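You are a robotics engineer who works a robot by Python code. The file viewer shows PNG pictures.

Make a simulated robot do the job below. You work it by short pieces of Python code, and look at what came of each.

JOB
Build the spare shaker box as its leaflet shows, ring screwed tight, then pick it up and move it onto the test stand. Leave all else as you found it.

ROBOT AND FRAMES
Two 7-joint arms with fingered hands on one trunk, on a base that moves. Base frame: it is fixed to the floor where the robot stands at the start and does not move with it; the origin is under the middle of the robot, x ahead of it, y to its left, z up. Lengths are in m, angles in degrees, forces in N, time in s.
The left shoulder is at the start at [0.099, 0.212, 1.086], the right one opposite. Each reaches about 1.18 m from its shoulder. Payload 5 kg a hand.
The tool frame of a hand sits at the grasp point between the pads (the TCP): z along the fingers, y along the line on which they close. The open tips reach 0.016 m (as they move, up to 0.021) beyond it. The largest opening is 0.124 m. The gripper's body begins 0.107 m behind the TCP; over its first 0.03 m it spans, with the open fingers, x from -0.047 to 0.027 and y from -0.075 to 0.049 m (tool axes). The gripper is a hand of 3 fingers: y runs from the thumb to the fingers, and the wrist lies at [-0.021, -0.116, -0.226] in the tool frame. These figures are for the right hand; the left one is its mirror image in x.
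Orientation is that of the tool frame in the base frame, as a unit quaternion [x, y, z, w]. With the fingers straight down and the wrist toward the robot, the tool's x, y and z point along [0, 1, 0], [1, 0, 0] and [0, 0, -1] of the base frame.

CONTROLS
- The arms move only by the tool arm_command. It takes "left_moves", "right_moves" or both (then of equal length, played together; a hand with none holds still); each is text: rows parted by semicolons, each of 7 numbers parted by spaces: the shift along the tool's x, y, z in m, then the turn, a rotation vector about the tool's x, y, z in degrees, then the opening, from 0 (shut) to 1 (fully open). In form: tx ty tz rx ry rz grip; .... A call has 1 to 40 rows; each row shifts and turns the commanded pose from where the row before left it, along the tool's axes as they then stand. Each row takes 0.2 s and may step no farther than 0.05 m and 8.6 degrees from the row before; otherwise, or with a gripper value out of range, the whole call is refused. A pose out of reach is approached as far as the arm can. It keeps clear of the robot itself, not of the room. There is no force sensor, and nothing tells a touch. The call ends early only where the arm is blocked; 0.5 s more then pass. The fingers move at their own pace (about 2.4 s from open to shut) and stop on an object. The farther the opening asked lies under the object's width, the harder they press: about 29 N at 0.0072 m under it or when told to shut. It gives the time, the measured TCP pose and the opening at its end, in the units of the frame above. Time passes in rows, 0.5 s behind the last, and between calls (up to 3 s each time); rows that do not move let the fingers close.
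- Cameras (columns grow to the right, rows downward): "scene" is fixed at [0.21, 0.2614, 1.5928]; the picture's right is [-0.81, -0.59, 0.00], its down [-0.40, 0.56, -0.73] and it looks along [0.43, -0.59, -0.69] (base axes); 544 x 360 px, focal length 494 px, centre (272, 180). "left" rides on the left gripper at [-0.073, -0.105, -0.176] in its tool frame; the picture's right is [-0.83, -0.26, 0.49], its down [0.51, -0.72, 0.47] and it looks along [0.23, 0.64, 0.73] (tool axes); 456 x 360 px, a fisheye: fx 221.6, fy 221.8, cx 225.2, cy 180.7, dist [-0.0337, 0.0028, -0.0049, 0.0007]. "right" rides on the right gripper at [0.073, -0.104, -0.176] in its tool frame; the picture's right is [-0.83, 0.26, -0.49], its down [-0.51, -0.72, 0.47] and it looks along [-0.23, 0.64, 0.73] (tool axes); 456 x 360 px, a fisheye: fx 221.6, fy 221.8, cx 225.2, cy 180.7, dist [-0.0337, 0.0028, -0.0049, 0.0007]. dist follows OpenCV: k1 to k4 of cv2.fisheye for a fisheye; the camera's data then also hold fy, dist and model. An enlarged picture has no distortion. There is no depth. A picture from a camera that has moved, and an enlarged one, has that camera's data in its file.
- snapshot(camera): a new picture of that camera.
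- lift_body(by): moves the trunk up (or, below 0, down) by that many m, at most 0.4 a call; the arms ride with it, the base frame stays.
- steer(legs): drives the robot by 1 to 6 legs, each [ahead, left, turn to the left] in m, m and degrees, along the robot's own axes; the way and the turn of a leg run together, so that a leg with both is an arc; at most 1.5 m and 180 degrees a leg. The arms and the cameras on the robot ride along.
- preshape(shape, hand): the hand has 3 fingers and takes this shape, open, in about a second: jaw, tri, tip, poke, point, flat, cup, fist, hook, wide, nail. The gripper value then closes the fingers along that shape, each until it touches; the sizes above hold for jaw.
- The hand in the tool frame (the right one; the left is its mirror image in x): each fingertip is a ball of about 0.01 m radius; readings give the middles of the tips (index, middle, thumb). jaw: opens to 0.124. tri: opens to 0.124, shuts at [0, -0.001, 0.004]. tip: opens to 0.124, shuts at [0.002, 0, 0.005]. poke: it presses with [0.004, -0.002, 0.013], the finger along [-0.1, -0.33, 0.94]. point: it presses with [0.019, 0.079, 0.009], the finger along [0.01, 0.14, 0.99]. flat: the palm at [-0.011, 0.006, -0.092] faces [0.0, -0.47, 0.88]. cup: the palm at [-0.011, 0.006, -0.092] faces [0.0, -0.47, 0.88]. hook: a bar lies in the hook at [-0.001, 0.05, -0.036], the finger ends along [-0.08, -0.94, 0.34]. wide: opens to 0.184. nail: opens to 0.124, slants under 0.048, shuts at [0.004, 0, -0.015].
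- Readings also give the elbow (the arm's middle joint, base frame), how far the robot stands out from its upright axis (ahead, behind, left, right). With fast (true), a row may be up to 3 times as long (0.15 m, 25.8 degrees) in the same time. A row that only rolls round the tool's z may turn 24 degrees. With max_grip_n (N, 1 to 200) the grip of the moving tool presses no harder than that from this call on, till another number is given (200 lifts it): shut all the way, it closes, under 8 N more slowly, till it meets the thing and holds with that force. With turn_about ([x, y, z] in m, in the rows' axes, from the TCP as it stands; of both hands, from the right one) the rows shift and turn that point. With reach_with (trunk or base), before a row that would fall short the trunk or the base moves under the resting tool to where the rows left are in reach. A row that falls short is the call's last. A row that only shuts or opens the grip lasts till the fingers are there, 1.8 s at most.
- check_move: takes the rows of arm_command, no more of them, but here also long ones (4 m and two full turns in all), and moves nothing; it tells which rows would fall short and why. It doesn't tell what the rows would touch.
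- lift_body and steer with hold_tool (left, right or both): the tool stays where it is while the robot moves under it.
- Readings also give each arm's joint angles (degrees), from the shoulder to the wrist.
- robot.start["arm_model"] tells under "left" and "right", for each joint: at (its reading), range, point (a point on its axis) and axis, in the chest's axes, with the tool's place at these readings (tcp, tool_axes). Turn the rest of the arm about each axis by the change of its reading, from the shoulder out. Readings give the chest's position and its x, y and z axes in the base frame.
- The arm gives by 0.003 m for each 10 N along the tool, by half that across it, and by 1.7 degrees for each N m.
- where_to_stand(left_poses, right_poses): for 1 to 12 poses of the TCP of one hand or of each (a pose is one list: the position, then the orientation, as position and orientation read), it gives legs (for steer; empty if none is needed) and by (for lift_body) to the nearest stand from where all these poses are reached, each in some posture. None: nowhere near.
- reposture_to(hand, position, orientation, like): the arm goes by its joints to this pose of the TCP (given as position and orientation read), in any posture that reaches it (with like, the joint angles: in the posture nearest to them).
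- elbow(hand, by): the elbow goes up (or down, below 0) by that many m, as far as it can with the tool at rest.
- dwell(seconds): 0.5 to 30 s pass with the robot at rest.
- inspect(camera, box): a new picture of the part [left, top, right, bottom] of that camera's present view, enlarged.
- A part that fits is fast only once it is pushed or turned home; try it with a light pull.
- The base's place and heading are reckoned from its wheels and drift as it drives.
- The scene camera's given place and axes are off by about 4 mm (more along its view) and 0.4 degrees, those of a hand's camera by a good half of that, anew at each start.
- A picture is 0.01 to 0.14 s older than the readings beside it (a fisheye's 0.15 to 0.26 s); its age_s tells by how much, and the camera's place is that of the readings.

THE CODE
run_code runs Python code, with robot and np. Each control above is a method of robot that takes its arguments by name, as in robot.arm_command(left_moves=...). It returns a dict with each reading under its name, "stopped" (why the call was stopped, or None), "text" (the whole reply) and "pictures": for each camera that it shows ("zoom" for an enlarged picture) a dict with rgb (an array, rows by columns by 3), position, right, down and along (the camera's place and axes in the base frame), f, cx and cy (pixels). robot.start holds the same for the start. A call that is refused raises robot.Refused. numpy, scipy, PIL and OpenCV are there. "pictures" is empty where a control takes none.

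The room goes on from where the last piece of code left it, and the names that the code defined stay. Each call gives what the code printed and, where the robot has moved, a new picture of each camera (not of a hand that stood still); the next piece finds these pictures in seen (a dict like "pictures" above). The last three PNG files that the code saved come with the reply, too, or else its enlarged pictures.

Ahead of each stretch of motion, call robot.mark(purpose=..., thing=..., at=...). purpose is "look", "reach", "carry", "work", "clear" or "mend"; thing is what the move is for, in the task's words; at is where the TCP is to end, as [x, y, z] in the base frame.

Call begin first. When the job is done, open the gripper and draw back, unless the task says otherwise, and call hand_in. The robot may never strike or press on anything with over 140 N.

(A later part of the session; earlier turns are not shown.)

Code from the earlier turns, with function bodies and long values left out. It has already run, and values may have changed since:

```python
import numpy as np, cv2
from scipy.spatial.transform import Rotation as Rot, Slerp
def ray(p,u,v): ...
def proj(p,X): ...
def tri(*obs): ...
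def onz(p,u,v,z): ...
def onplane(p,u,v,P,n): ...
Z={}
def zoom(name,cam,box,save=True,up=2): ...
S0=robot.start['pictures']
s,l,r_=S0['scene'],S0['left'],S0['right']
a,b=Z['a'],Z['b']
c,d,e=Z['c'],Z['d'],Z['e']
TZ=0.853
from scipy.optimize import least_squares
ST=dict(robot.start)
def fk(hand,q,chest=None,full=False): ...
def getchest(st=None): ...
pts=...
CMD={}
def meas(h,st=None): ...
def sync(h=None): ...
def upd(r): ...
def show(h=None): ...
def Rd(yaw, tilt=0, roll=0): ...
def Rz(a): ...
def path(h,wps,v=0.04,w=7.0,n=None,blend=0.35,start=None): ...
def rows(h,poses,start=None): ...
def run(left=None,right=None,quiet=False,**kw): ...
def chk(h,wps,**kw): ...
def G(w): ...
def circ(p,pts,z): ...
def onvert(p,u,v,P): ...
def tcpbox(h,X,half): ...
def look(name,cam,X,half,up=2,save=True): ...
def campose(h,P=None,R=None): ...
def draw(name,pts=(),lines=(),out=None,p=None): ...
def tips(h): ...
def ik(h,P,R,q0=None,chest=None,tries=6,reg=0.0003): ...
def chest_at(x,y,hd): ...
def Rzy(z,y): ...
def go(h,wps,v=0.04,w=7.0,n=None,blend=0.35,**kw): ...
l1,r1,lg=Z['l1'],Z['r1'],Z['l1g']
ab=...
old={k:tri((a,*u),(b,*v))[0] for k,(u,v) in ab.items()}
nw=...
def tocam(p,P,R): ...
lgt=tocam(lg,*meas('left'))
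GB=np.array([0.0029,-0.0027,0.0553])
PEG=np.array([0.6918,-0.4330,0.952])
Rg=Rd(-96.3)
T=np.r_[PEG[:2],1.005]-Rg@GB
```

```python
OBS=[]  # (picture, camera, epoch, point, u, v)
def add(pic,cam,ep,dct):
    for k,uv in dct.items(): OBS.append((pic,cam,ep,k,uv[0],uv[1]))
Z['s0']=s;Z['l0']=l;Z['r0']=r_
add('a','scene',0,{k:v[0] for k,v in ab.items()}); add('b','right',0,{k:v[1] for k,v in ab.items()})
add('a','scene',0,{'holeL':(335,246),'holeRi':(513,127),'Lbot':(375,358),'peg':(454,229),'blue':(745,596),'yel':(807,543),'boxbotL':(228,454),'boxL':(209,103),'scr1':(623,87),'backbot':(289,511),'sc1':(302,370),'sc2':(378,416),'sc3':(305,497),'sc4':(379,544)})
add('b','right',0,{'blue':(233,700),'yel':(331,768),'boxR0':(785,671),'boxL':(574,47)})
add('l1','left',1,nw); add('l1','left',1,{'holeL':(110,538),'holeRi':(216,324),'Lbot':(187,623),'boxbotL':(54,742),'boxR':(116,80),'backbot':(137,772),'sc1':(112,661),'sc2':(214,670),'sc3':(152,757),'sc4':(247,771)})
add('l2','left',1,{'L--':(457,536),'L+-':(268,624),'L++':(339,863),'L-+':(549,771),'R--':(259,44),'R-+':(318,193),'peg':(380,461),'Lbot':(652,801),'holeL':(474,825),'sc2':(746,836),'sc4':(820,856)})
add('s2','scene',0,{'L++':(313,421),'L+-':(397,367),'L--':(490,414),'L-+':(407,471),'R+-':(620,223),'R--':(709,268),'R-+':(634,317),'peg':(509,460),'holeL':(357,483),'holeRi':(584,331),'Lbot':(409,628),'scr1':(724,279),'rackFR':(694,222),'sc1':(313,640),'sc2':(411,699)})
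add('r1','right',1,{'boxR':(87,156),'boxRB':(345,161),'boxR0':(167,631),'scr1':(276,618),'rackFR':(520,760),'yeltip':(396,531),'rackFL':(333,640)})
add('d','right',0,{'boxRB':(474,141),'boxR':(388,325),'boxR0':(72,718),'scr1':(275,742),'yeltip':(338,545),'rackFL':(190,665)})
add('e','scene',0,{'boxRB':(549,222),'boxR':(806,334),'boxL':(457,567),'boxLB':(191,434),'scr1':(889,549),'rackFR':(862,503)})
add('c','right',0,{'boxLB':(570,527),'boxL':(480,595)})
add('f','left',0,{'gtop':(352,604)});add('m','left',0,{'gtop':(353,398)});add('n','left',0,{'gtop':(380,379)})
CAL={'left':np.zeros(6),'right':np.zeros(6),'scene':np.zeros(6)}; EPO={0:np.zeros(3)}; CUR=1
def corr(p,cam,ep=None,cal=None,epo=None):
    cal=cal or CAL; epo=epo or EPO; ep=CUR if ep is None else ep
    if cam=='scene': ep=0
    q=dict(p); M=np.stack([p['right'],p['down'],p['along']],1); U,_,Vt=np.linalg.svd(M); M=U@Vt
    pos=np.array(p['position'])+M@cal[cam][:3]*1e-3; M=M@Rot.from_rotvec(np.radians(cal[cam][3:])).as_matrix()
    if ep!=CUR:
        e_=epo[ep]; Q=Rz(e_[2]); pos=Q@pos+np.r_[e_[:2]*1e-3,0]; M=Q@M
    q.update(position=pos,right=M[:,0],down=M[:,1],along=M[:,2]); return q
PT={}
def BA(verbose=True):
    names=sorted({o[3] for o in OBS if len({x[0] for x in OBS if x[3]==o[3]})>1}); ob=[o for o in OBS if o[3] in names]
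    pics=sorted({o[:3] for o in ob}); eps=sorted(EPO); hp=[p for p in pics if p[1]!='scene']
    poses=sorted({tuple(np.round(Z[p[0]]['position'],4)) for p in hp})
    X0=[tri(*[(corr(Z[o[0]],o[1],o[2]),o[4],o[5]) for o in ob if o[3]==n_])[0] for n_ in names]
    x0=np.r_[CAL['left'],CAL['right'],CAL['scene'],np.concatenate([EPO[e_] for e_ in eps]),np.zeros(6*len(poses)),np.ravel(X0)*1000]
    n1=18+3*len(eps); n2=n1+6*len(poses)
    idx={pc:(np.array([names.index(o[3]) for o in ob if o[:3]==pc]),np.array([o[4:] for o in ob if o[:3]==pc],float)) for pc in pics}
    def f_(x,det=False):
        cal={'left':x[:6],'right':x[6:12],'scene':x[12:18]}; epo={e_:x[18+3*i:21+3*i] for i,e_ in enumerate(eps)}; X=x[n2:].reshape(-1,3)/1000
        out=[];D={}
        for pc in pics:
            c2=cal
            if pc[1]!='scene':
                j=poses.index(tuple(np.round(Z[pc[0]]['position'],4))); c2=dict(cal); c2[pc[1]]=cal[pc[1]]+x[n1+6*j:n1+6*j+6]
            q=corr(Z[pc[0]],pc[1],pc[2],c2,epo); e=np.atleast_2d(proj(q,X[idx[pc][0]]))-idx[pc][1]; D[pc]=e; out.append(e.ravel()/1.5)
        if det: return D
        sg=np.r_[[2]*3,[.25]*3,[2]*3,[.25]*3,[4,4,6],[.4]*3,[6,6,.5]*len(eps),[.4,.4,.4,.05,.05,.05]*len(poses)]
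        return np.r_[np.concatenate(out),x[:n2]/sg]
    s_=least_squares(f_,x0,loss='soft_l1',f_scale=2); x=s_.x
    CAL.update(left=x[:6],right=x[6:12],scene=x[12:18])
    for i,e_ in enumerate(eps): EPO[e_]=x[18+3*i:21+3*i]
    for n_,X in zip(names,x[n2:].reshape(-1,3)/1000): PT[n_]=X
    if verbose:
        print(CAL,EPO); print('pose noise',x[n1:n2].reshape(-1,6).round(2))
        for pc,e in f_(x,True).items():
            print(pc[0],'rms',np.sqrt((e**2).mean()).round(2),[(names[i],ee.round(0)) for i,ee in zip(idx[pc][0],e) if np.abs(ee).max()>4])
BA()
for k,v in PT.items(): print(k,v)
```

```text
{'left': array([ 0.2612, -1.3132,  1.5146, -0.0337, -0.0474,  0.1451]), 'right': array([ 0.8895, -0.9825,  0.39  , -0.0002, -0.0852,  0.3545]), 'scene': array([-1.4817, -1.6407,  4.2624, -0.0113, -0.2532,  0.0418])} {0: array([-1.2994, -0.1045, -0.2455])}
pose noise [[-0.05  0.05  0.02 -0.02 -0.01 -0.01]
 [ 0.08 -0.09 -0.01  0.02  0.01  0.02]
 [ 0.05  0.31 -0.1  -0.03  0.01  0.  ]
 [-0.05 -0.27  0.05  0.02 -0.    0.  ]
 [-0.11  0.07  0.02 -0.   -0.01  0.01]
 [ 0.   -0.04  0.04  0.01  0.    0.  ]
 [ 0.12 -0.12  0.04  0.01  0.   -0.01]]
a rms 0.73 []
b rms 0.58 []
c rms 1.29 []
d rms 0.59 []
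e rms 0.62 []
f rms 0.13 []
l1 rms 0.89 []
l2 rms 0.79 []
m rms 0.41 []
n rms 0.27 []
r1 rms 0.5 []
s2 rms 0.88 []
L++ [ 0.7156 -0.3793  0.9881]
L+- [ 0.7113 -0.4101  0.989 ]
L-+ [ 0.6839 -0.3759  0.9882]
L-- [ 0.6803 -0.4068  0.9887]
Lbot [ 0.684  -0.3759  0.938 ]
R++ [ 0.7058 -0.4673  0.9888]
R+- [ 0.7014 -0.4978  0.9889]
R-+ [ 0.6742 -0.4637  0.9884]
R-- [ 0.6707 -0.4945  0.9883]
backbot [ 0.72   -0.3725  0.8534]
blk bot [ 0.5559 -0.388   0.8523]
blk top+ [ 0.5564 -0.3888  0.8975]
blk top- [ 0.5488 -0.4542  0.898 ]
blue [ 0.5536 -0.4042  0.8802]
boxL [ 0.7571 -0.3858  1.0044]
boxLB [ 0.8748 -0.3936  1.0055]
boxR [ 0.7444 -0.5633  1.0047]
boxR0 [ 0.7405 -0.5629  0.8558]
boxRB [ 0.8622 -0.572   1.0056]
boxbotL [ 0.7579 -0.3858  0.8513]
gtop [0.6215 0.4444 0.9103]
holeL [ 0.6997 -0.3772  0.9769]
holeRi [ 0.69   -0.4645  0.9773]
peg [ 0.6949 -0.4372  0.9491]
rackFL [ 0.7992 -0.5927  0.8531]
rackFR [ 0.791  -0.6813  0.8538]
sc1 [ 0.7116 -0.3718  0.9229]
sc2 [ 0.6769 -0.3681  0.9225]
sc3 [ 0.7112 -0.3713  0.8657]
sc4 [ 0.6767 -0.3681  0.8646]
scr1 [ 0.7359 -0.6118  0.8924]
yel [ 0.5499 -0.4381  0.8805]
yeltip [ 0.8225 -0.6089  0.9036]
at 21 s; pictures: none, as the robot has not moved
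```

```python
CAMOF={}
def C(name,cam=None,ep=None):
    for o in OBS:
        if o[0]==name: return corr(Z[name],o[1],o[2])
    if name in CAMOF: return corr(Z[name],*CAMOF[name])
    return corr(Z[name],cam,ep)
_zoom=zoom
def zoom(name,cam,box,save=True,up=2):
    p=_zoom(name,cam,box,save,up); CAMOF[name]=(cam,CUR); p['hands']={h:meas(h) for h in('left','right')}; return p
CAMOF.update(l1g=('left',1),o=('left',0))
def fitcirc(views,c0,r0,nrm=(0,0,1),fix_r=False,fix_n=True):
    n0=np.array(nrm,float);n0/=np.linalg.norm(n0); e1=np.cross(n0,[0.3,0.5,0.8]);e1/=np.linalg.norm(e1);e2=np.cross(n0,e1)
    def f_(x):
        nn=n0+x[4]*e1+x[5]*e2; nn/=np.linalg.norm(nn); out=[]
        a1=e1-nn*(e1@nn);a1/=np.linalg.norm(a1);a2=np.cross(nn,a1); th=np.linspace(0,2*np.pi,721)
        X=x[:3]/1000+x[3]/1000*(np.outer(np.cos(th),a1)+np.outer(np.sin(th),a2))
        for p,pts in views:
            uv=proj(p,X); cc=uv.mean(0)
            for q in pts:
                dd=np.linalg.norm(uv[:-1]-q,axis=1); i=dd.argmin(); t=uv[i+1]-uv[i-1 if i else -2]; nrm2=np.array([t[1],-t[0]])/np.linalg.norm(t)
                if nrm2@(uv[i]-cc)<0: nrm2=-nrm2
                out.append(nrm2@(q-uv[i]))
        return np.r_[out,(x[3]-r0*1000)*(100 if fix_r else 0.01),x[4:]*(1e4 if fix_n else 0.1)]
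    s_=least_squares(f_,np.r_[np.array(c0)*1000,r0*1000,0,0],diff_step=None,x_scale=[1,1,1,1,.02,.02]); x=s_.x
    nn=n0+x[4]*e1+x[5]*e2
    return x[:3]/1000,x[3]/1000,nn/np.linalg.norm(nn),s_.fun[:-3].round(1)
l2,s2=C('l2'),C('s2')
res=fitcirc([(l2,[(357,370),(349,325),(338,420),(300,457),(270,463)]),(s2,[(474,300),(574,303),(523,334),(490,326),(556,326)])],[0.694,-0.436,1.0],0.013)
print(res); P_,R_=meas('left'); print('in tool',R_.T@(res[0]-P_)); print('peg',PT['peg'])
res2=fitcirc([(l2,[(172,235),(160,185),(25,185),(165,280)]),(s2,[(577,113),(548,84),(545,141),(568,131)])],[0.694,-0.436,1.06],0.013,fix_r=True)
print(res2, R_.T@(res2[0]-P_))
print('tube',fitcirc([(l2,[(418,200),(440,305),(520,412),(640,485),(760,501),(860,487),(487,0)]),(s2,[(554,440),(740,332),(925,445),(738,557),(610,365),(870,525)]),(C('l1'),[(254,385),(510,213),(637,295),(380,465)]),(C('b'),[(362,285),(440,223),(679,415),(590,477)])],[0.62,-0.43,0.994],0.046))
```

```text
(array([ 0.6903, -0.4361,  1.0019]), np.float64(0.0131075026256883), array([ 0., -0.,  1.]), array([ 0.2,  0.6, -2.1,  1.5,  0.7, -1.6,  0. ,  0.5, -0.3, -0.6]))
in tool [0.0027 0.0014 0.0561]
peg [ 0.6949 -0.4372  0.9491]
(array([ 0.69  , -0.4357,  1.0593]), np.float64(0.013001152221619933), array([-0.,  0.,  1.]), array([-0.9, -0.1,  0.3,  1. , -1.1,  2.6,  1.7,  1.1])) [ 0.0024  0.0009 -0.0013]
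tube (array([ 0.6194, -0.4287,  0.9939]), np.float64(0.046051529676556444), array([0., 0., 1.]), array([ 0. ,  1.2, -1.4,  2.1, -0.3,  0.5,  0.4, -0.2,  0.3,  1.5,  1.6, -4.5, -1.2, -1. ,  0.4, -0.9, -1.5, -0.9,  1.1,  0.7, -0.6]))
at 21 s; pictures: none, as the robot has not moved
```

```python
sync('left'); c=CMD['left']; d_=PT['peg']-res[0]; d_[2]+=0.006
r=go('left',[(c['p']+d_*[1,1,0.4],Rg,None),(c['p']+d_,Rg,None)],v=0.015)
p=look('l3','left',PT['peg']+[0,0,0.01],32)
p=look('s3','scene',PT['peg']+[0,0,0.02],30)
```

```text
left p [ 0.694  -0.435   1.0124] err mm [1.6106 0.6112 1.2568] rot err [0.12 0.11 0.23] gap 0.018 q [82.1, 44.9, -56.1, 108.5, 93.7, -76.1, -34.6] elbow [0.4902, 0.0322, 1.1204]
at 22 s; pictures: scene, left, l3.png, s3.png
```

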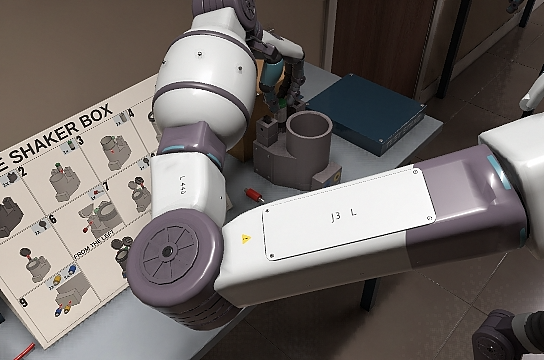

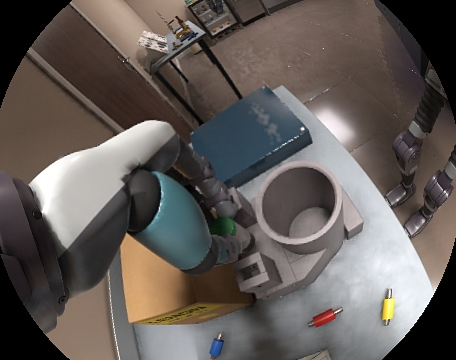

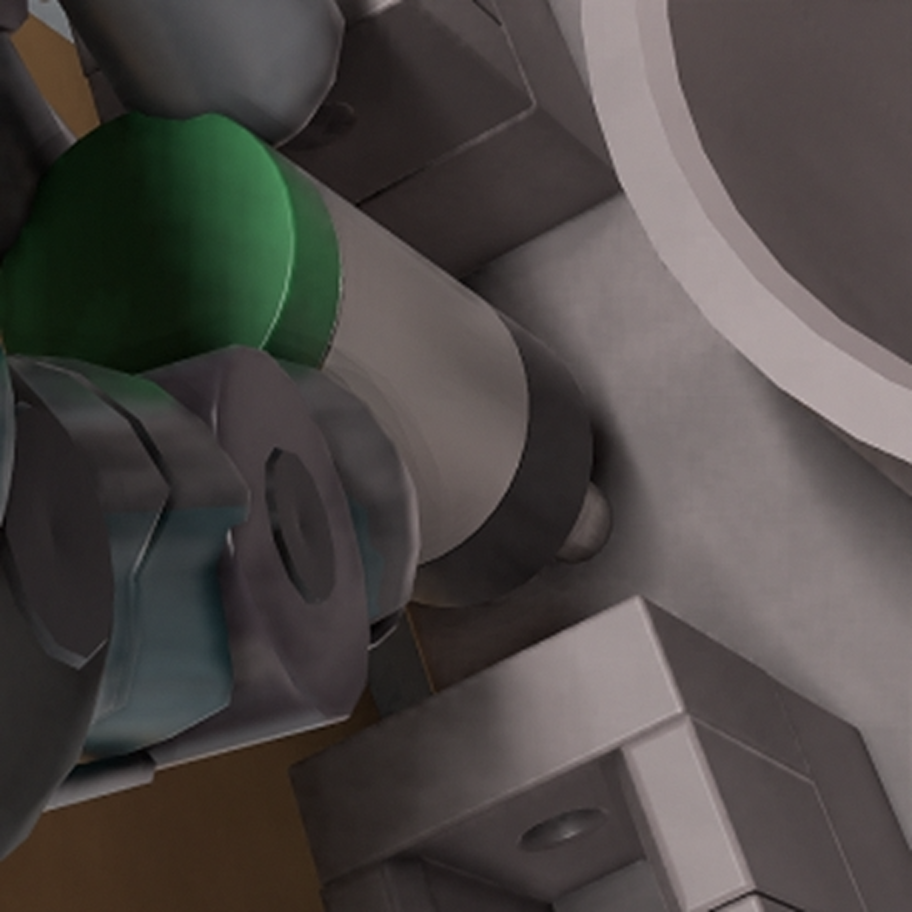

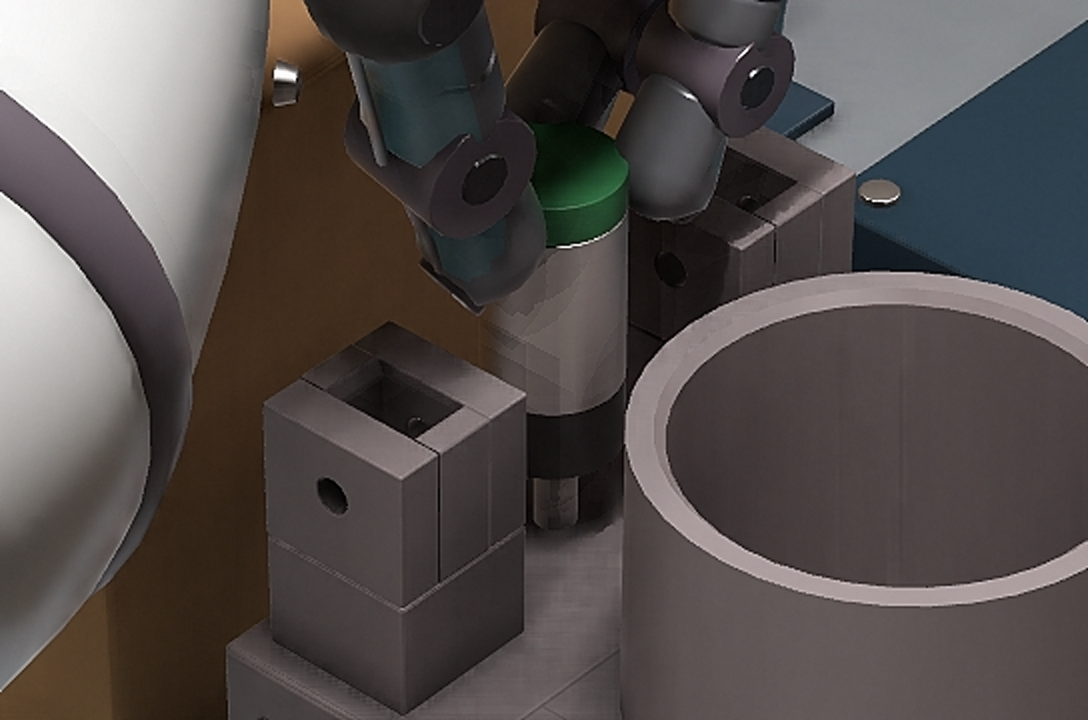

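```python
add('l3','left',1,{'L--':(640,595),'L+-':(290,769)})
add('s3','scene',0,{'L++':(264,403),'L+-':(391,321),'L--':(527,393),'L-+':(401,479),'R--':(857,174),'R-+':(740,250),'holeL':(332,496),'holeRi':(670,268),'Lbot':(405,714),'scr1':(879,192)})
l3,s3=C('l3'),C('s3')
print(proj(l3,PT['L--']),proj(l3,PT['L+-']),proj(s3,PT['L--']))
res=fitcirc([(l3,[(594,440),(585,495),(555,558),(505,596),(455,607),(575,372)]),(s3,[(555,479),(600,469),(527,475),(624,435)])],[0.694,-0.436,0.956],0.013,fix_r=True)
print(res); P_,R_=meas('left'); print('in tool',R_.T@(res[0]-P_))
pb=fitcirc([(l3,[(612,520),(600,550),(577,563),(603,495)]),(s3,[(532,515),(578,515),(555,529)]),(l2,[(426,480),(405,501),(418,496),(385,493)]),(s2,[(494,495),(524,495),(509,506)])],[0.694,-0.436,0.938],0.004)
print(pb, PT['peg'])
pb=fitcirc([(l3,[(612,520),(600,550),(577,563),(603,495)]),(s3,[(532,515),(578,515),(555,529)])],[0.694,-0.436,0.938],0.004,fix_r=True)
print(pb)
```

```text
[606.3132 557.22  ] [252.0207 734.9667] [526.8602 393.3504]
(array([ 0.6962, -0.4356,  0.9554]), np.float64(0.013004203461322849), array([ 0., -0.,  1.]), array([-0.9, -2.9,  1.5,  1.9,  1. ,  0.4, -0.1,  3. , -2.6,  4.3]))
in tool [0.0024 0.0005 0.057 ]
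(array([ 0.693 , -0.4314,  0.9406]), np.float64(0.003822835016578901), array([0., 0., 1.]), array([ -0.6,   1.2,   2.8,  -3.6,  -4.3,  10.1,  -2.3,  -8.3,  -1.6, -15.3,  17.7,  -3.2,   8.1,  -0.4])) [ 0.6949 -0.4372  0.9491]
(array([ 0.6932, -0.4317,  0.9404]), np.float64(0.0040010911797866994), array([0., 0., 1.]), array([-0.2,  1.7,  2.2, -4.2, -5.2,  9. , -2.8]))
at 22 s; pictures: none, as the robot has not moved
```

```python
print(Z['l3']['age_s'],Z['l3']['position'],Z['s3']['age_s'])
r=upd(robot.snapshot(camera='left')); print(r['text'])
p=look('l4','left',PT['peg']+[0,0,0.01],32)
p=look('s4','scene',PT['peg']+[0,0,0.02],30)
print(Z['l4']['age_s'],Z['l4']['position'])
```

```text
0.26 [ 0.633  -0.3234  1.1873] 0.072
taken
0.26 [ 0.633  -0.3234  1.1873]
at 22 s; pictures: l4.png, s4.png
```

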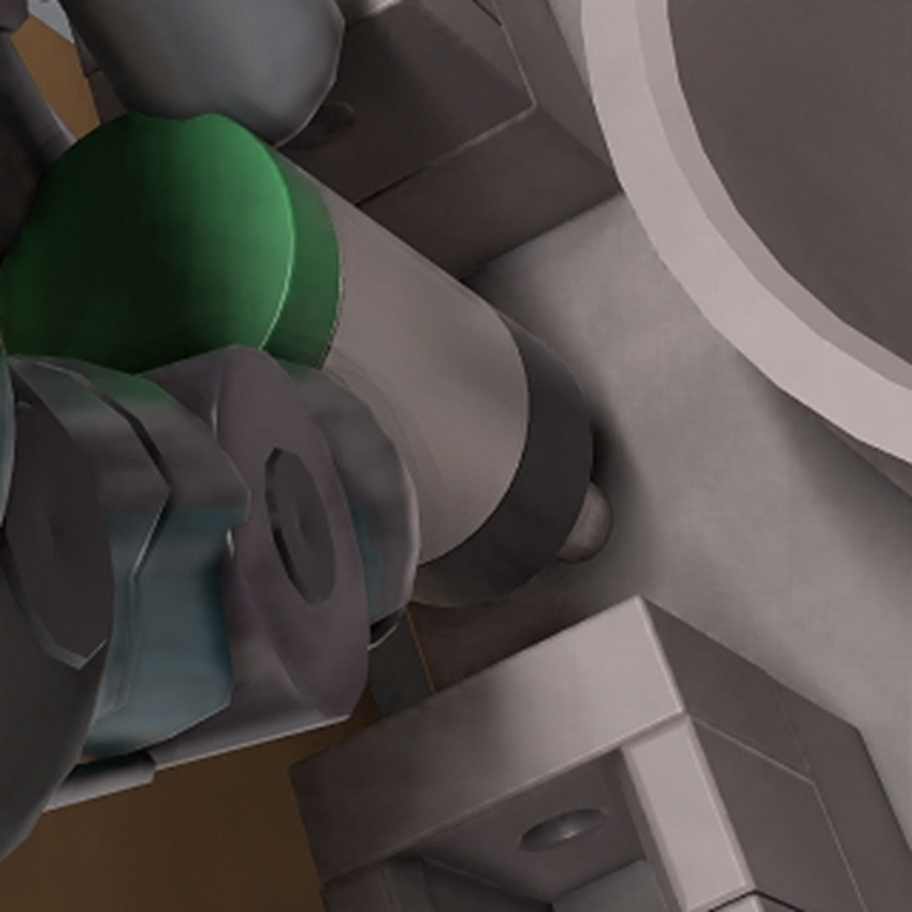

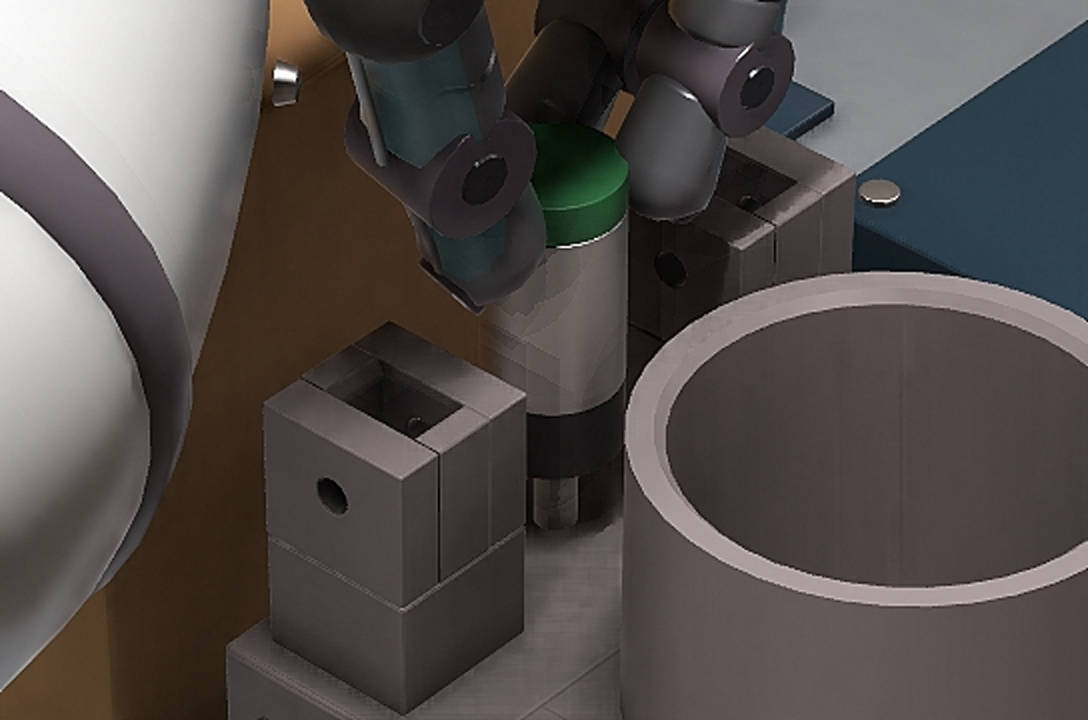

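```python
PC={}   # per-picture pose correction keyed by camera position
def pkey(name): return tuple(np.round(Z[name]['position'],4))
def BA(verbose=True,sp=1.0,sr=0.12):
    names=sorted({o[3] for o in OBS if len({x[0] for x in OBS if x[3]==o[3]})>1}); ob=[o for o in OBS if o[3] in names]
    pics=sorted({o[:3] for o in ob}); eps=sorted(EPO); hp=[p for p in pics if p[1]!='scene']
    poses=sorted({pkey(p[0]) for p in hp})
    X0=[PT[n_] if n_ in PT else tri(*[(corr(Z[o[0]],o[1],o[2]),o[4],o[5]) for o in ob if o[3]==n_])[0] for n_ in names]
    x0=np.r_[CAL['left'],CAL['right'],CAL['scene'],np.concatenate([EPO[e_] for e_ in eps]),np.concatenate([PC.get(k,np.zeros(6)) for k in poses]),np.ravel(X0)*1000]
    n1=18+3*len(eps); n2=n1+6*len(poses)
    idx={pc:(np.array([names.index(o[3]) for o in ob if o[:3]==pc]),np.array([o[4:] for o in ob if o[:3]==pc],float)) for pc in pics}
    def f_(x,det=False):
        cal={'left':x[:6],'right':x[6:12],'scene':x[12:18]}; epo={e_:x[18+3*i:21+3*i] for i,e_ in enumerate(eps)}; X=x[n2:].reshape(-1,3)/1000
        out=[];D={}
        for pc in pics:
            c2=cal
            if pc[1]!='scene':
                j=poses.index(pkey(pc[0])); c2=dict(cal); c2[pc[1]]=cal[pc[1]]+x[n1+6*j:n1+6*j+6]
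            q=corr(Z[pc[0]],pc[1],pc[2],c2,epo); e=np.atleast_2d(proj(q,X[idx[pc][0]]))-idx[pc][1]; D[pc]=e; out.append(e.ravel()/1.3)
        if det: return D
        sg=np.r_[[2]*3,[.2]*3,[2]*3,[.2]*3,[4,4,6],[.4]*3,[6,6,.5]*len(eps),([sp]*3+[sr]*3)*len(poses)]
        return np.r_[np.concatenate(out),x[:n2]/sg]
    s_=least_squares(f_,x0,loss='soft_l1',f_scale=2,max_nfev=40); x=s_.x
    CAL.update(left=x[:6],right=x[6:12],scene=x[12:18])
    for i,e_ in enumerate(eps): EPO[e_]=x[18+3*i:21+3*i]
    for k,v in zip(poses,x[n1:n2].reshape(-1,6)): PC[k]=v
    for n_,X in zip(names,x[n2:].reshape(-1,3)/1000): PT[n_]=X
    if verbose:
        print(CAL,EPO)
        for pc,e in f_(x,True).items():
            print(pc[0],'rms',np.sqrt((e**2).mean()).round(2),PC.get(pkey(pc[0]),np.zeros(0)).round(2),[(names[i],ee.round(0)) for i,ee in zip(idx[pc][0],e) if np.abs(ee).max()>4])
for o in OBS: CAMOF[o[0]]=(o[1],o[2])
def C(name):
    cam,ep=CAMOF[name]; c2=dict(CAL)
    if cam!='scene': c2[cam]=CAL[cam]+PC.get(pkey(name),0)
    return corr(Z[name],cam,ep,c2)
add('l3','left',1,{'Lseam':(688,712),'Rseam':(533,103),'holeRi':(329,125)})
add('l2','left',1,{'Lseam':(483,598),'Rseam':(384,250),'Rbot':(429,290)})
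add('s2','scene',0,{'Lseam':(466,429)}); add('s3','scene',0,{'Lseam':(491,417)})
BA()
l2,l3,s2,s3=C('l2'),C('l3'),C('s2'),C('s3')
resA=fitcirc([(l2,[(357,370),(349,325),(338,420),(300,457),(270,463)]),(s2,[(474,300),(574,303),(523,334),(490,326),(556,326)])],[0.694,-0.436,1.0],0.013)
res=fitcirc([(l3,[(594,440),(585,495),(555,558),(505,596),(455,607),(575,372)]),(s3,[(555,479),(600,469),(527,475),(624,435)])],[0.694,-0.436,0.956],0.013,fix_r=True)
pb=fitcirc([(l3,[(612,520),(600,550),(577,563),(603,495)]),(s3,[(532,515),(578,515),(555,529)]),(l2,[(426,480),(405,501),(418,496),(385,493)]),(s2,[(494,495),(524,495),(509,506)])],[0.694,-0.436,0.938],0.004)
print(resA,res,pb,PT['peg'],res[0]-resA[0],d_,sep='\n')
```

```text
{'left': array([-0.5444, -0.1304,  0.86  , -0.0375, -0.0776,  0.0934]), 'right': array([ 0.7708, -0.4947,  0.2928, -0.0156, -0.06  ,  0.2415]), 'scene': array([-0.5854, -0.5653,  2.7018, -0.0291, -0.3135, -0.0162])} {0: array([-0.5188,  1.2187, -0.248 ])}
a rms 0.79 [] []
b rms 0.62 [-0.11  0.05 -0.04 -0.06 -0.07  0.03] []
c rms 1.22 [-0.11  0.05 -0.04 -0.06 -0.07  0.03] []
d rms 0.57 [-0.11  0.05 -0.04 -0.06 -0.07  0.03] []
e rms 0.63 [] []
f rms 0.07 [-0.08 -0.13  0.08  0.02 -0.    0.02] []
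l1 rms 0.96 [-0.09  0.85  0.45 -0.05 -0.01  0.05] []
l2 rms 0.75 [ 1.19  0.6   0.46 -0.04  0.03 -0.04] []
l3 rms 0.36 [-1.26 -1.93 -0.72  0.08 -0.06  0.01] []
m rms 0.07 [ 0.1   0.41 -0.14 -0.04  0.01  0.  ] []
n rms 0.03 [-0.02 -0.27  0.06  0.02 -0.    0.  ] []
r1 rms 0.5 [ 0.3  -0.17  0.11  0.05  0.05  0.04] []
s2 rms 0.89 [] []
s3 rms 0.75 [] []
(array([ 0.6911, -0.4347,  1.0006]), np.float64(0.01312020759732498), array([ 0., -0.,  1.]), array([ 0.3,  0.9, -2.1,  1.3,  0.5, -1.1, -0.4,  0.5,  0. , -0.8]))
(array([ 0.6994, -0.4398,  0.9496]), np.float64(0.013001950107560892), array([ 0., -0.,  1.]), array([-0. , -3.6, -0. ,  0.7,  1.3,  4.3,  0.6,  0.2, -0. , -2.8]))
(array([ 0.6964, -0.4358,  0.9351]), np.float64(0.00412470462833343), array([0., 0., 1.]), array([ 0.9,  1. ,  0.1, -1.9, -0.3,  0.7, -0.7, -0. , -0.9, -0.1,  1.3, -1.9,  1.7,  0.3]))
[ 0.6959 -0.4357  0.9476]
[ 0.0083 -0.0051 -0.051 ]
[ 0.0046 -0.001  -0.0469]
at 22 s; pictures: none, as the robot has not moved
```

```python
def camM(p): return np.stack([p['right'],p['down'],p['along']],1)
def carry(X,pa,pb_): return pb_['position']+camM(pb_)@(camM(pa).T@(X-pa['position']))
X3=carry(resA[0],l2,l3); print(X3, 'peg',PT['peg'],pb[0])
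def ring(c,r,n=(0,0,1)):
    n=np.array(n,float);n/=np.linalg.norm(n);e1=np.cross(n,[0.3,0.5,0.8]);e1/=np.linalg.norm(e1);e2=np.cross(n,e1);th=np.linspace(0,2*np.pi,60)
    return np.array(c)+r*(np.outer(np.cos(th),e1)+np.outer(np.sin(th),e2))
L=[ring(X3,0.0131),ring(pb[0],0.004),ring(X3+[0,0,0.012],0.0131),ring(X3+[0,0,0.057],0.0131)]
draw('l3',[PT['peg'],PT['L--'],PT['L+-']],L,'o1',l3); draw('s3',[PT['peg']],L,'o2',s3)
```

```text
[ 0.6984 -0.4379  0.9554] peg [ 0.6959 -0.4357  0.9476] [ 0.6964 -0.4358  0.9351]
at 22 s; pictures: o1.png, o2.png
```

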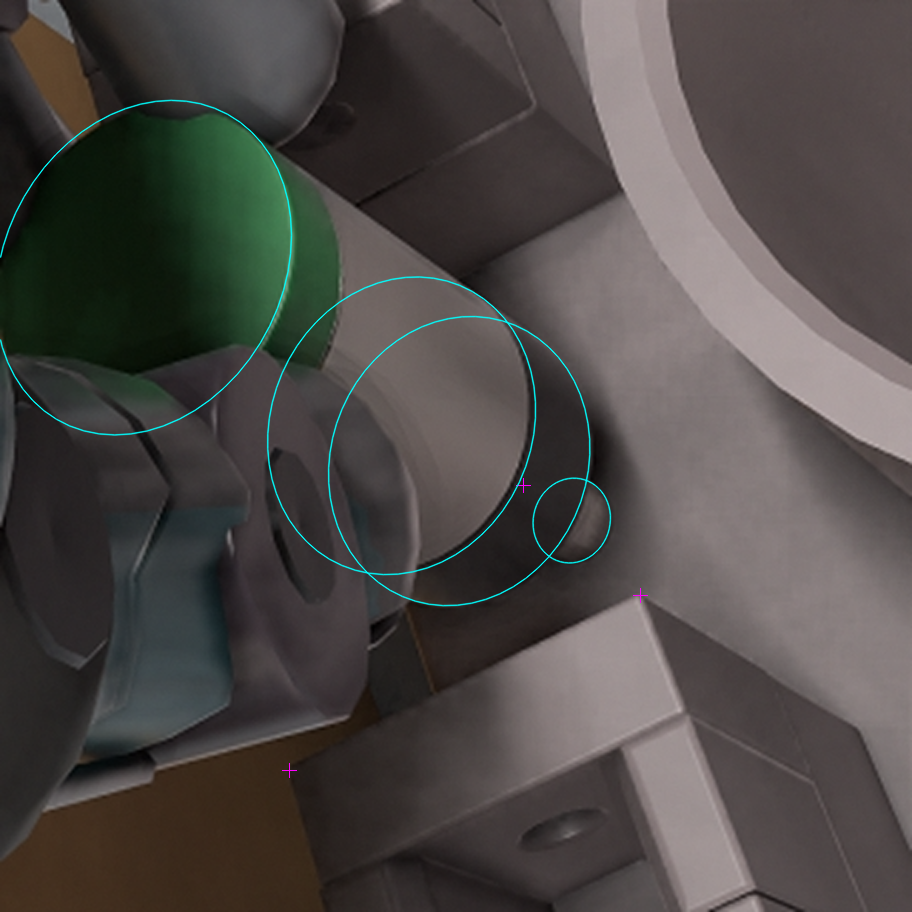

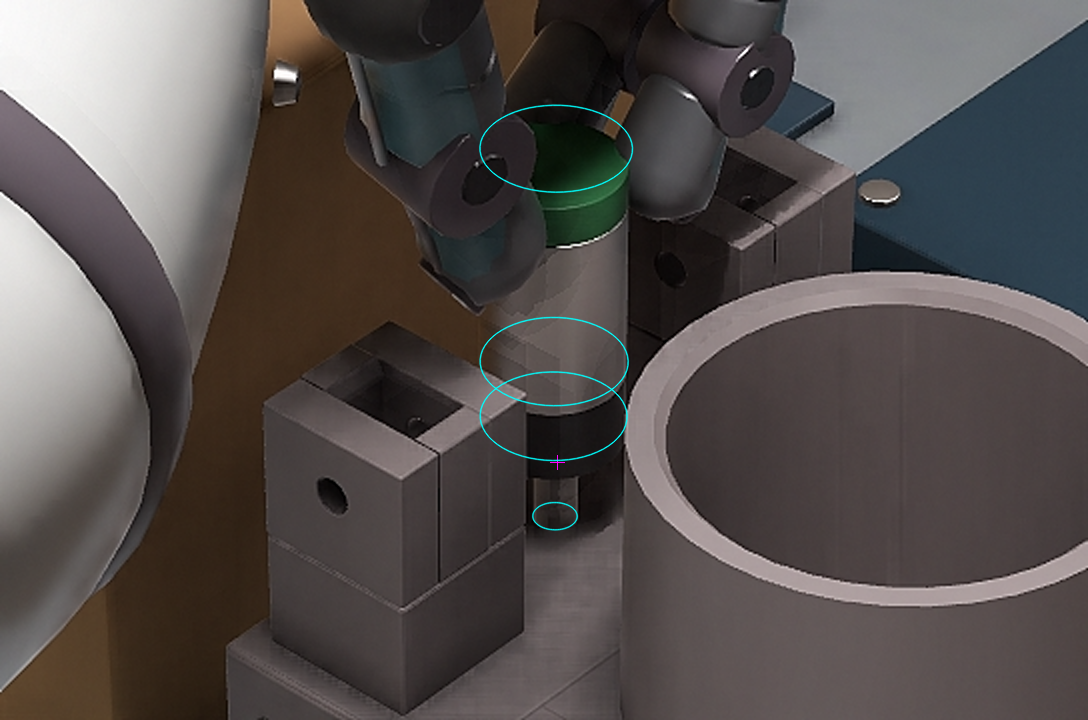

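```python
r=upd(robot.dwell(seconds=0.5)); show('left'); print(r['time_s'])
p=look('l4','left',PT['peg']+[0,0,0.01],32)
p=look('s4','scene',PT['peg']+[0,0,0.02],30)
print(Z['l4']['age_s'],Z['l4']['position'],Z['l4']['cx'],Z['l4']['cy'],Z['l3']['cx'],Z['l3']['cy'])
```

```text
left p [ 0.6942 -0.4349  1.0126] err mm [1.8106 0.7112 1.4568] rot err [0.12 0.11 0.23] gap 0.018 q [82.1, 44.9, -56.1, 108.5, 93.7, -76.1, -34.6] elbow [0.4902, 0.0322, 1.1204]
22.3
0.239 [ 0.633  -0.3234  1.1875] 182.1 -358.9 194.9 -346.5
at 22 s; pictures: scene, l4.png, s4.png
```

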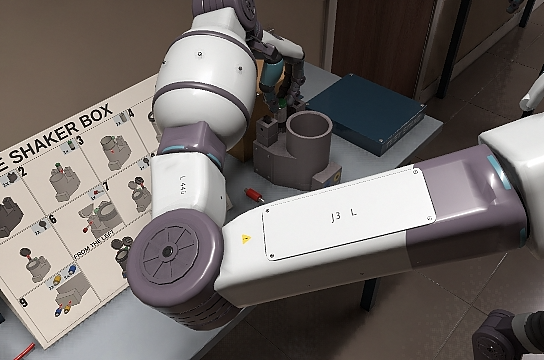

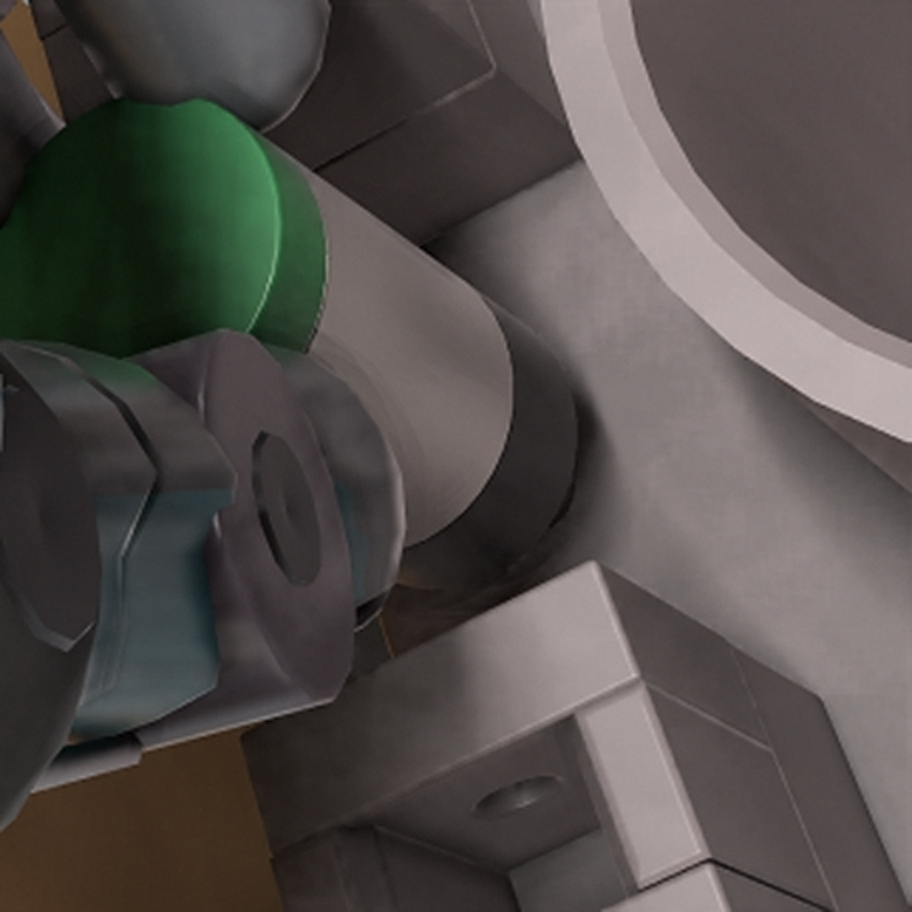

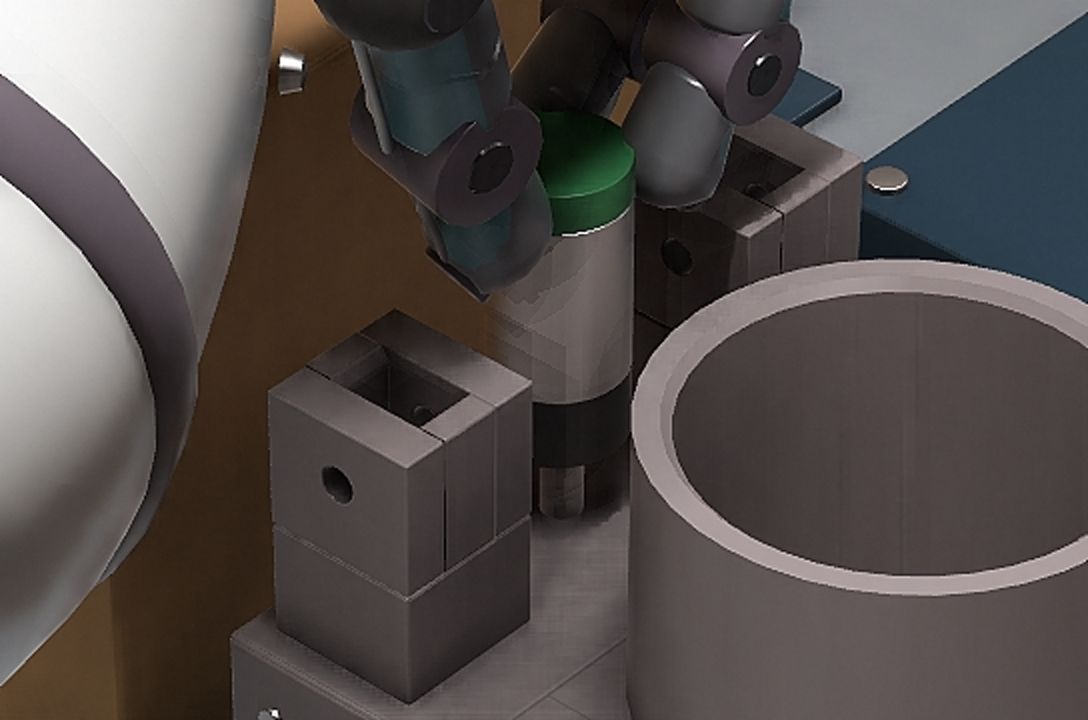

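```python
import inspect as _i
add('l4','left',1,{'L--':(595,560),'L+-':(241,735),'Lseam':(641,678),'Rseam':(495,68)})
OBS[:]=[o for o in OBS if o[0] not in('l3','m','n','f')]
LAG={pkey('l2')}
src_sp=lambda k:(5.0 if k in LAG else 0.9)
def BA(verbose=True,sr=0.12):
    names=sorted({o[3] for o in OBS if len({x[0] for x in OBS if x[3]==o[3]})>1}); ob=[o for o in OBS if o[3] in names]
    pics=sorted({o[:3] for o in ob}); eps=sorted(EPO); hp=[p for p in pics if p[1]!='scene']
    poses=sorted({pkey(p[0]) for p in hp})
    X0=[PT[n_] if n_ in PT else tri(*[(corr(Z[o[0]],o[1],o[2]),o[4],o[5]) for o in ob if o[3]==n_])[0] for n_ in names]
    x0=np.r_[CAL['left'],CAL['right'],CAL['scene'],np.concatenate([EPO[e_] for e_ in eps]),np.concatenate([PC.get(k,np.zeros(6)) for k in poses]),np.ravel(X0)*1000]
    n1=18+3*len(eps); n2=n1+6*len(poses)
    idx={pc:(np.array([names.index(o[3]) for o in ob if o[:3]==pc]),np.array([o[4:] for o in ob if o[:3]==pc],float)) for pc in pics}
    sg=np.r_[[2]*3,[.2]*3,[2]*3,[.2]*3,[4,4,6],[.4]*3,[6,6,.5]*len(eps),np.concatenate([[src_sp(k)]*3+[sr*(4 if k in LAG else 1)]*3 for k in poses])]
    def f_(x,det=False):
        cal={'left':x[:6],'right':x[6:12],'scene':x[12:18]}; epo={e_:x[18+3*i:21+3*i] for i,e_ in enumerate(eps)}; X=x[n2:].reshape(-1,3)/1000
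        out=[];D={}
        for pc in pics:
            c2=cal
            if pc[1]!='scene':
                j=poses.index(pkey(pc[0])); c2=dict(cal); c2[pc[1]]=cal[pc[1]]+x[n1+6*j:n1+6*j+6]
            q=corr(Z[pc[0]],pc[1],pc[2],c2,epo); e=np.atleast_2d(proj(q,X[idx[pc][0]]))-idx[pc][1]; D[pc]=e; out.append(e.ravel()/1.3)
        if det: return D
        return np.r_[np.concatenate(out),x[:n2]/sg]
    s_=least_squares(f_,x0,loss='soft_l1',f_scale=2,max_nfev=40); x=s_.x
    CAL.update(left=x[:6],right=x[6:12],scene=x[12:18])
    for i,e_ in enumerate(eps): EPO[e_]=x[18+3*i:21+3*i]
    for k,v in zip(poses,x[n1:n2].reshape(-1,6)): PC[k]=v
    for n_,X in zip(names,x[n2:].reshape(-1,3)/1000): PT[n_]=X
    if verbose:
        print(CAL,EPO)
        for pc,e in f_(x,True).items():
            print(pc[0],'rms',np.sqrt((e**2).mean()).round(2),PC.get(pkey(pc[0]),np.zeros(0)).round(2),[(names[i],ee.round(0)) for i,ee in zip(idx[pc][0],e) if np.abs(ee).max()>4])
BA()
l2,l4,s2,s3=C('l2'),C('l4'),C('s2'),C('s3')
res=fitcirc([(l4,[(578,425),(569,480),(538,540),(490,578),(440,588),(560,358)]),(s3,[(555,479),(600,469),(527,475),(624,435)])],[0.694,-0.436,0.956],0.013,fix_r=True)
top=fitcirc([(l4,[(279,220),(265,150),(225,108),(110,104),(45,150),(255,315)]),(s3,[(630,168),(565,122),(560,210),(605,200),(610,137)])],[0.694,-0.436,1.01],0.013,fix_r=True)
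pb=fitcirc([(s3,[(532,515),(578,515),(555,529)]),(l2,[(426,480),(405,501),(418,496),(385,493)]),(s2,[(494,495),(524,495),(509,506)])],[0.694,-0.436,0.938],0.004)
print(res,top,pb,PT['peg'],PT['L--'],PT['Lbot'],sep='\n'); P_,R_=meas('left'); print('in tool',R_.T@(res[0]-P_),R_.T@(top[0]-P_))
```

```text
{'left': array([-0.0762, -0.3672,  1.4697,  0.0122, -0.0861,  0.0323]), 'right': array([ 0.8523, -1.2357, -0.0368,  0.024 , -0.0387,  0.2241]), 'scene': array([-0.7614, -0.4762,  3.7769,  0.0336, -0.2862, -0.0311])} {0: array([-0.176 ,  0.7129, -0.2599])}
a rms 0.77 [] []
b rms 0.63 [-0.07  0.03 -0.06 -0.07 -0.05  0.01] []
c rms 1.23 [-0.07  0.03 -0.06 -0.07 -0.05  0.01] []
d rms 0.54 [-0.07  0.03 -0.06 -0.07 -0.05  0.01] []
e rms 0.64 [] []
l1 rms 0.9 [-0.29  0.46  0.07 -0.01 -0.01  0.05] []
l2 rms 0.76 [ 0.74  0.69 -0.53  0.06 -0.07  0.06] []
l4 rms 0.25 [ 0.25 -0.57  0.23  0.01 -0.01 -0.04] []
r1 rms 0.49 [ 0.24 -0.28  0.05  0.08  0.04  0.06] []
s2 rms 0.89 [] []
s3 rms 0.7 [] []
(array([ 0.697 , -0.4365,  0.9544]), np.float64(0.012999711685375255), array([ 0., -0.,  1.]), array([-0. , -1.8,  0.3,  1.4, -0.8,  1.3,  0.3,  0.6, -0.7, -1.6]))
(array([ 0.697 , -0.4356,  1.0118]), np.float64(0.012991656794693513), array([ 0., -0.,  1.]), array([-1.9,  2.2,  0.9, -3.6, -4. , -4.3,  1.7,  2.6, -0.5,  1.1,  2. ]))
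(array([ 0.6962, -0.4365,  0.9366]), np.float64(0.004199657254797268), array([0., 0., 1.]), array([ 0. , -0.7, -0.5,  0.1, -0.3,  0.5,  1.1, -1.8,  0.8,  0.4]))
[ 0.6957 -0.4361  0.9491]
[ 0.681  -0.4057  0.9888]
[ 0.6848 -0.375   0.9374]
in tool [0.003  0.0014 0.0582] [0.0029 0.0004 0.0008]
at 22 s; pictures: none, as the robot has not moved
```

```python
def go(h,wps,v=0.04,w=7.0,n=None,blend=0.35,settle=1,**kw):
    ps=path(h,wps,v,w,n,blend); ps+= [ps[-1]]*settle
    return run(**{h:ps},**kw)
def rel(h,d): return CMD[h]['p']+np.array(d,float)
r=go('left',[(rel('left',[-0.0009,0.0002,-0.002]),None,None),(rel('left',[-0.0009,0.0002,-0.0125]),None,None)],v=0.004,settle=1)
p=look('l5','left',PT['peg']+[0,0,0.01],32)
p=zoom('s5','scene',[np.array(proj(S0['scene'],[0.6949,-0.4372,0.9691]))[0]-45,np.array(proj(S0['scene'],[0.6949,-0.4372,0.9691]))[1]-30,np.array(proj(S0['scene'],[0.6949,-0.4372,0.9691]))[0]+45,np.array(proj(S0['scene'],[0.6949,-0.4372,0.9691]))[1]+30])
X=res[0]+[-0.0009,0.0002,-0.0125]
draw('s5',[PT['L--']],[ring(X,0.013),ring(X+[0,0,0.0574],0.013)],'s5',C('s5')); print(ST['left_fingertips'])
```

```text
left p [ 0.6922 -0.4354  0.9996] err mm [0.7106 0.0112 0.9568] rot err [0.12 0.11 0.23] gap 0.018 q [81.1, 45.0, -56.3, 108.6, 93.1, -75.4, -35.1] elbow [0.4837, 0.0351, 1.1174]
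[[-0.0083, 0.0165, 0.0045], [0.0143, 0.0152, 0.0046], [-0.0012, -0.0194, 0.0031]]
at 24 s; pictures: scene, left, l5.png, s5.png
```

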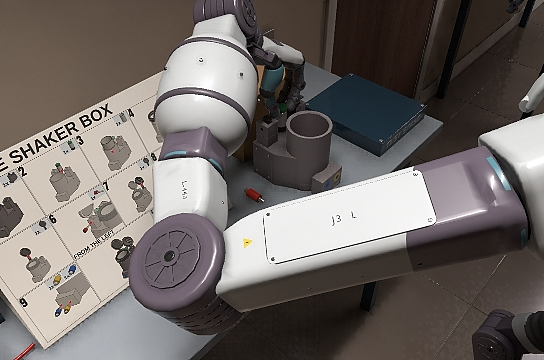

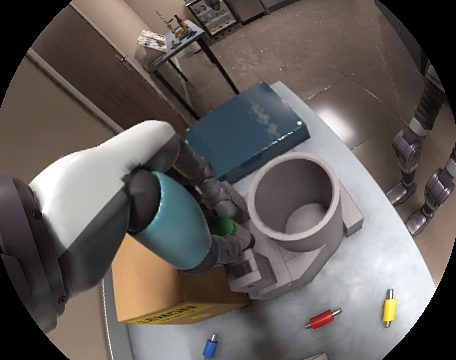

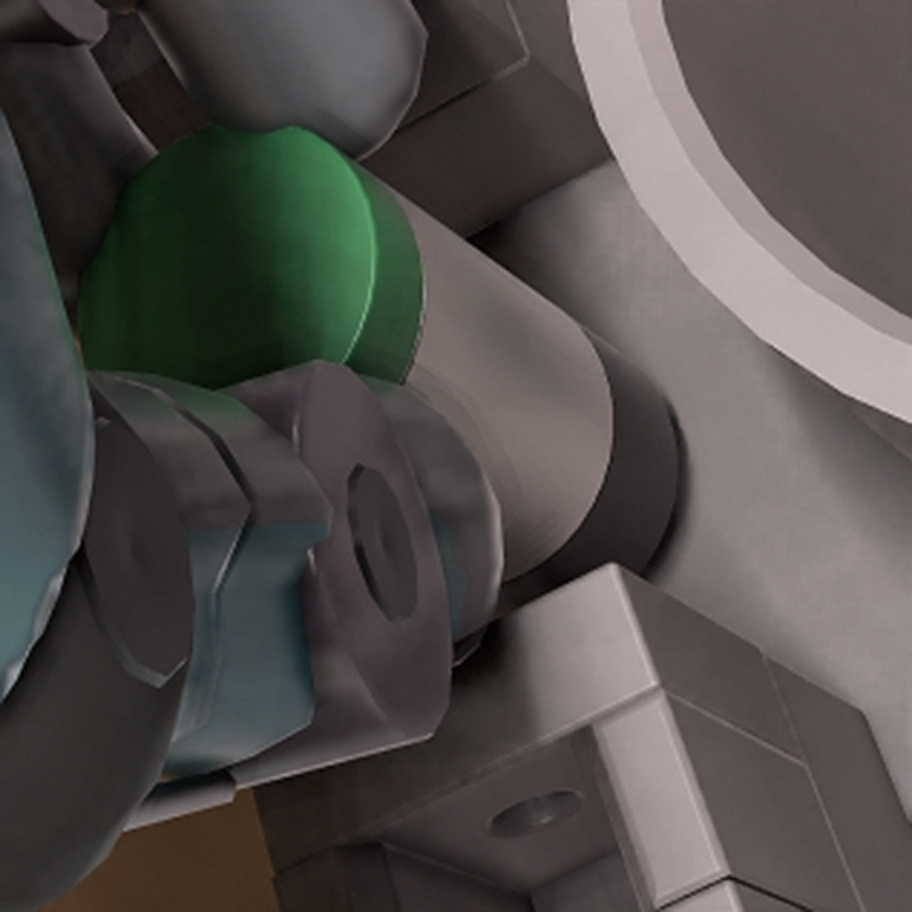

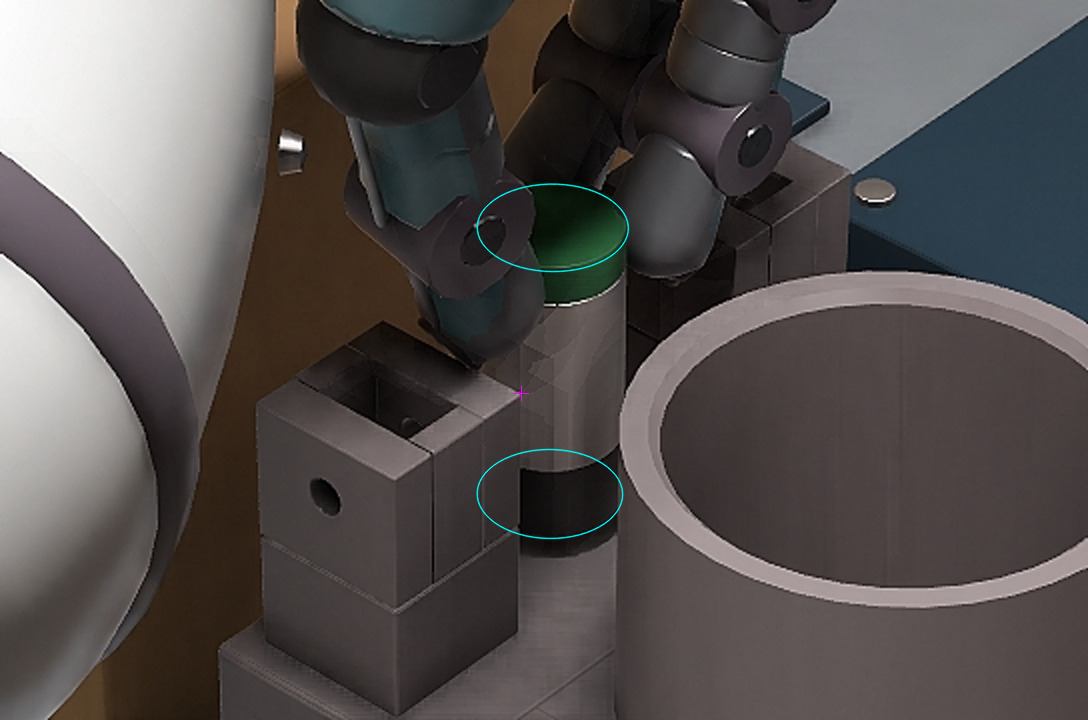

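```python
robot.mark(purpose='work',thing='green-capped part: press it home on its peg',at=[0.699,-0.436,1.005])
c=CMD['left']; p0=c['p'].copy(); R=c['R']
up=p0+[0,0,0.022]
ps=[(p0,R,G(0.025)),(p0+[0,0,0.002],R,G(0.028)),(p0+[0,0,0.010],R,G(0.03)),(p0+[0,0,0.018],R,G(0.03)),(up+R@[0.003,0,0],R,G(0.02)),(up+R@[0.007,0.001,0],R,G(0.008)),(up+R@[0.007,0.001,0],R,0.0)]
r=run(left=ps,max_grip_n=25)
SB=[int(round(x)) for x in (proj(S0['scene'],[0.6949,-0.4372,0.9691])[[0,1,0,1]]+[-45,-30,45,30])]
p=zoom('s6','scene',SB)
X=np.r_[0.696,-0.4363,0.937]
draw('s6',[PT['L--']],[ring(X,0.013),ring(X+[0,0,0.0574],0.013)],'s6',C('s6')); print(ST['left_fingertips'])
```

```text
left p [ 0.7006 -0.4357  1.0216] err mm [2.2626 1.4733 0.9568] rot err [0.12 0.11 0.23] gap 0.0 q [82.9, 44.2, -55.5, 107.6, 94.1, -77.1, -34.5] elbow [0.4952, 0.0269, 1.1255]
[[-0.0081, 0.006, 0.0049], [0.0154, 0.0038, 0.0035], [0.0, -0.0073, 0.0034]]
at 27 s; pictures: scene, left, s6.png
```

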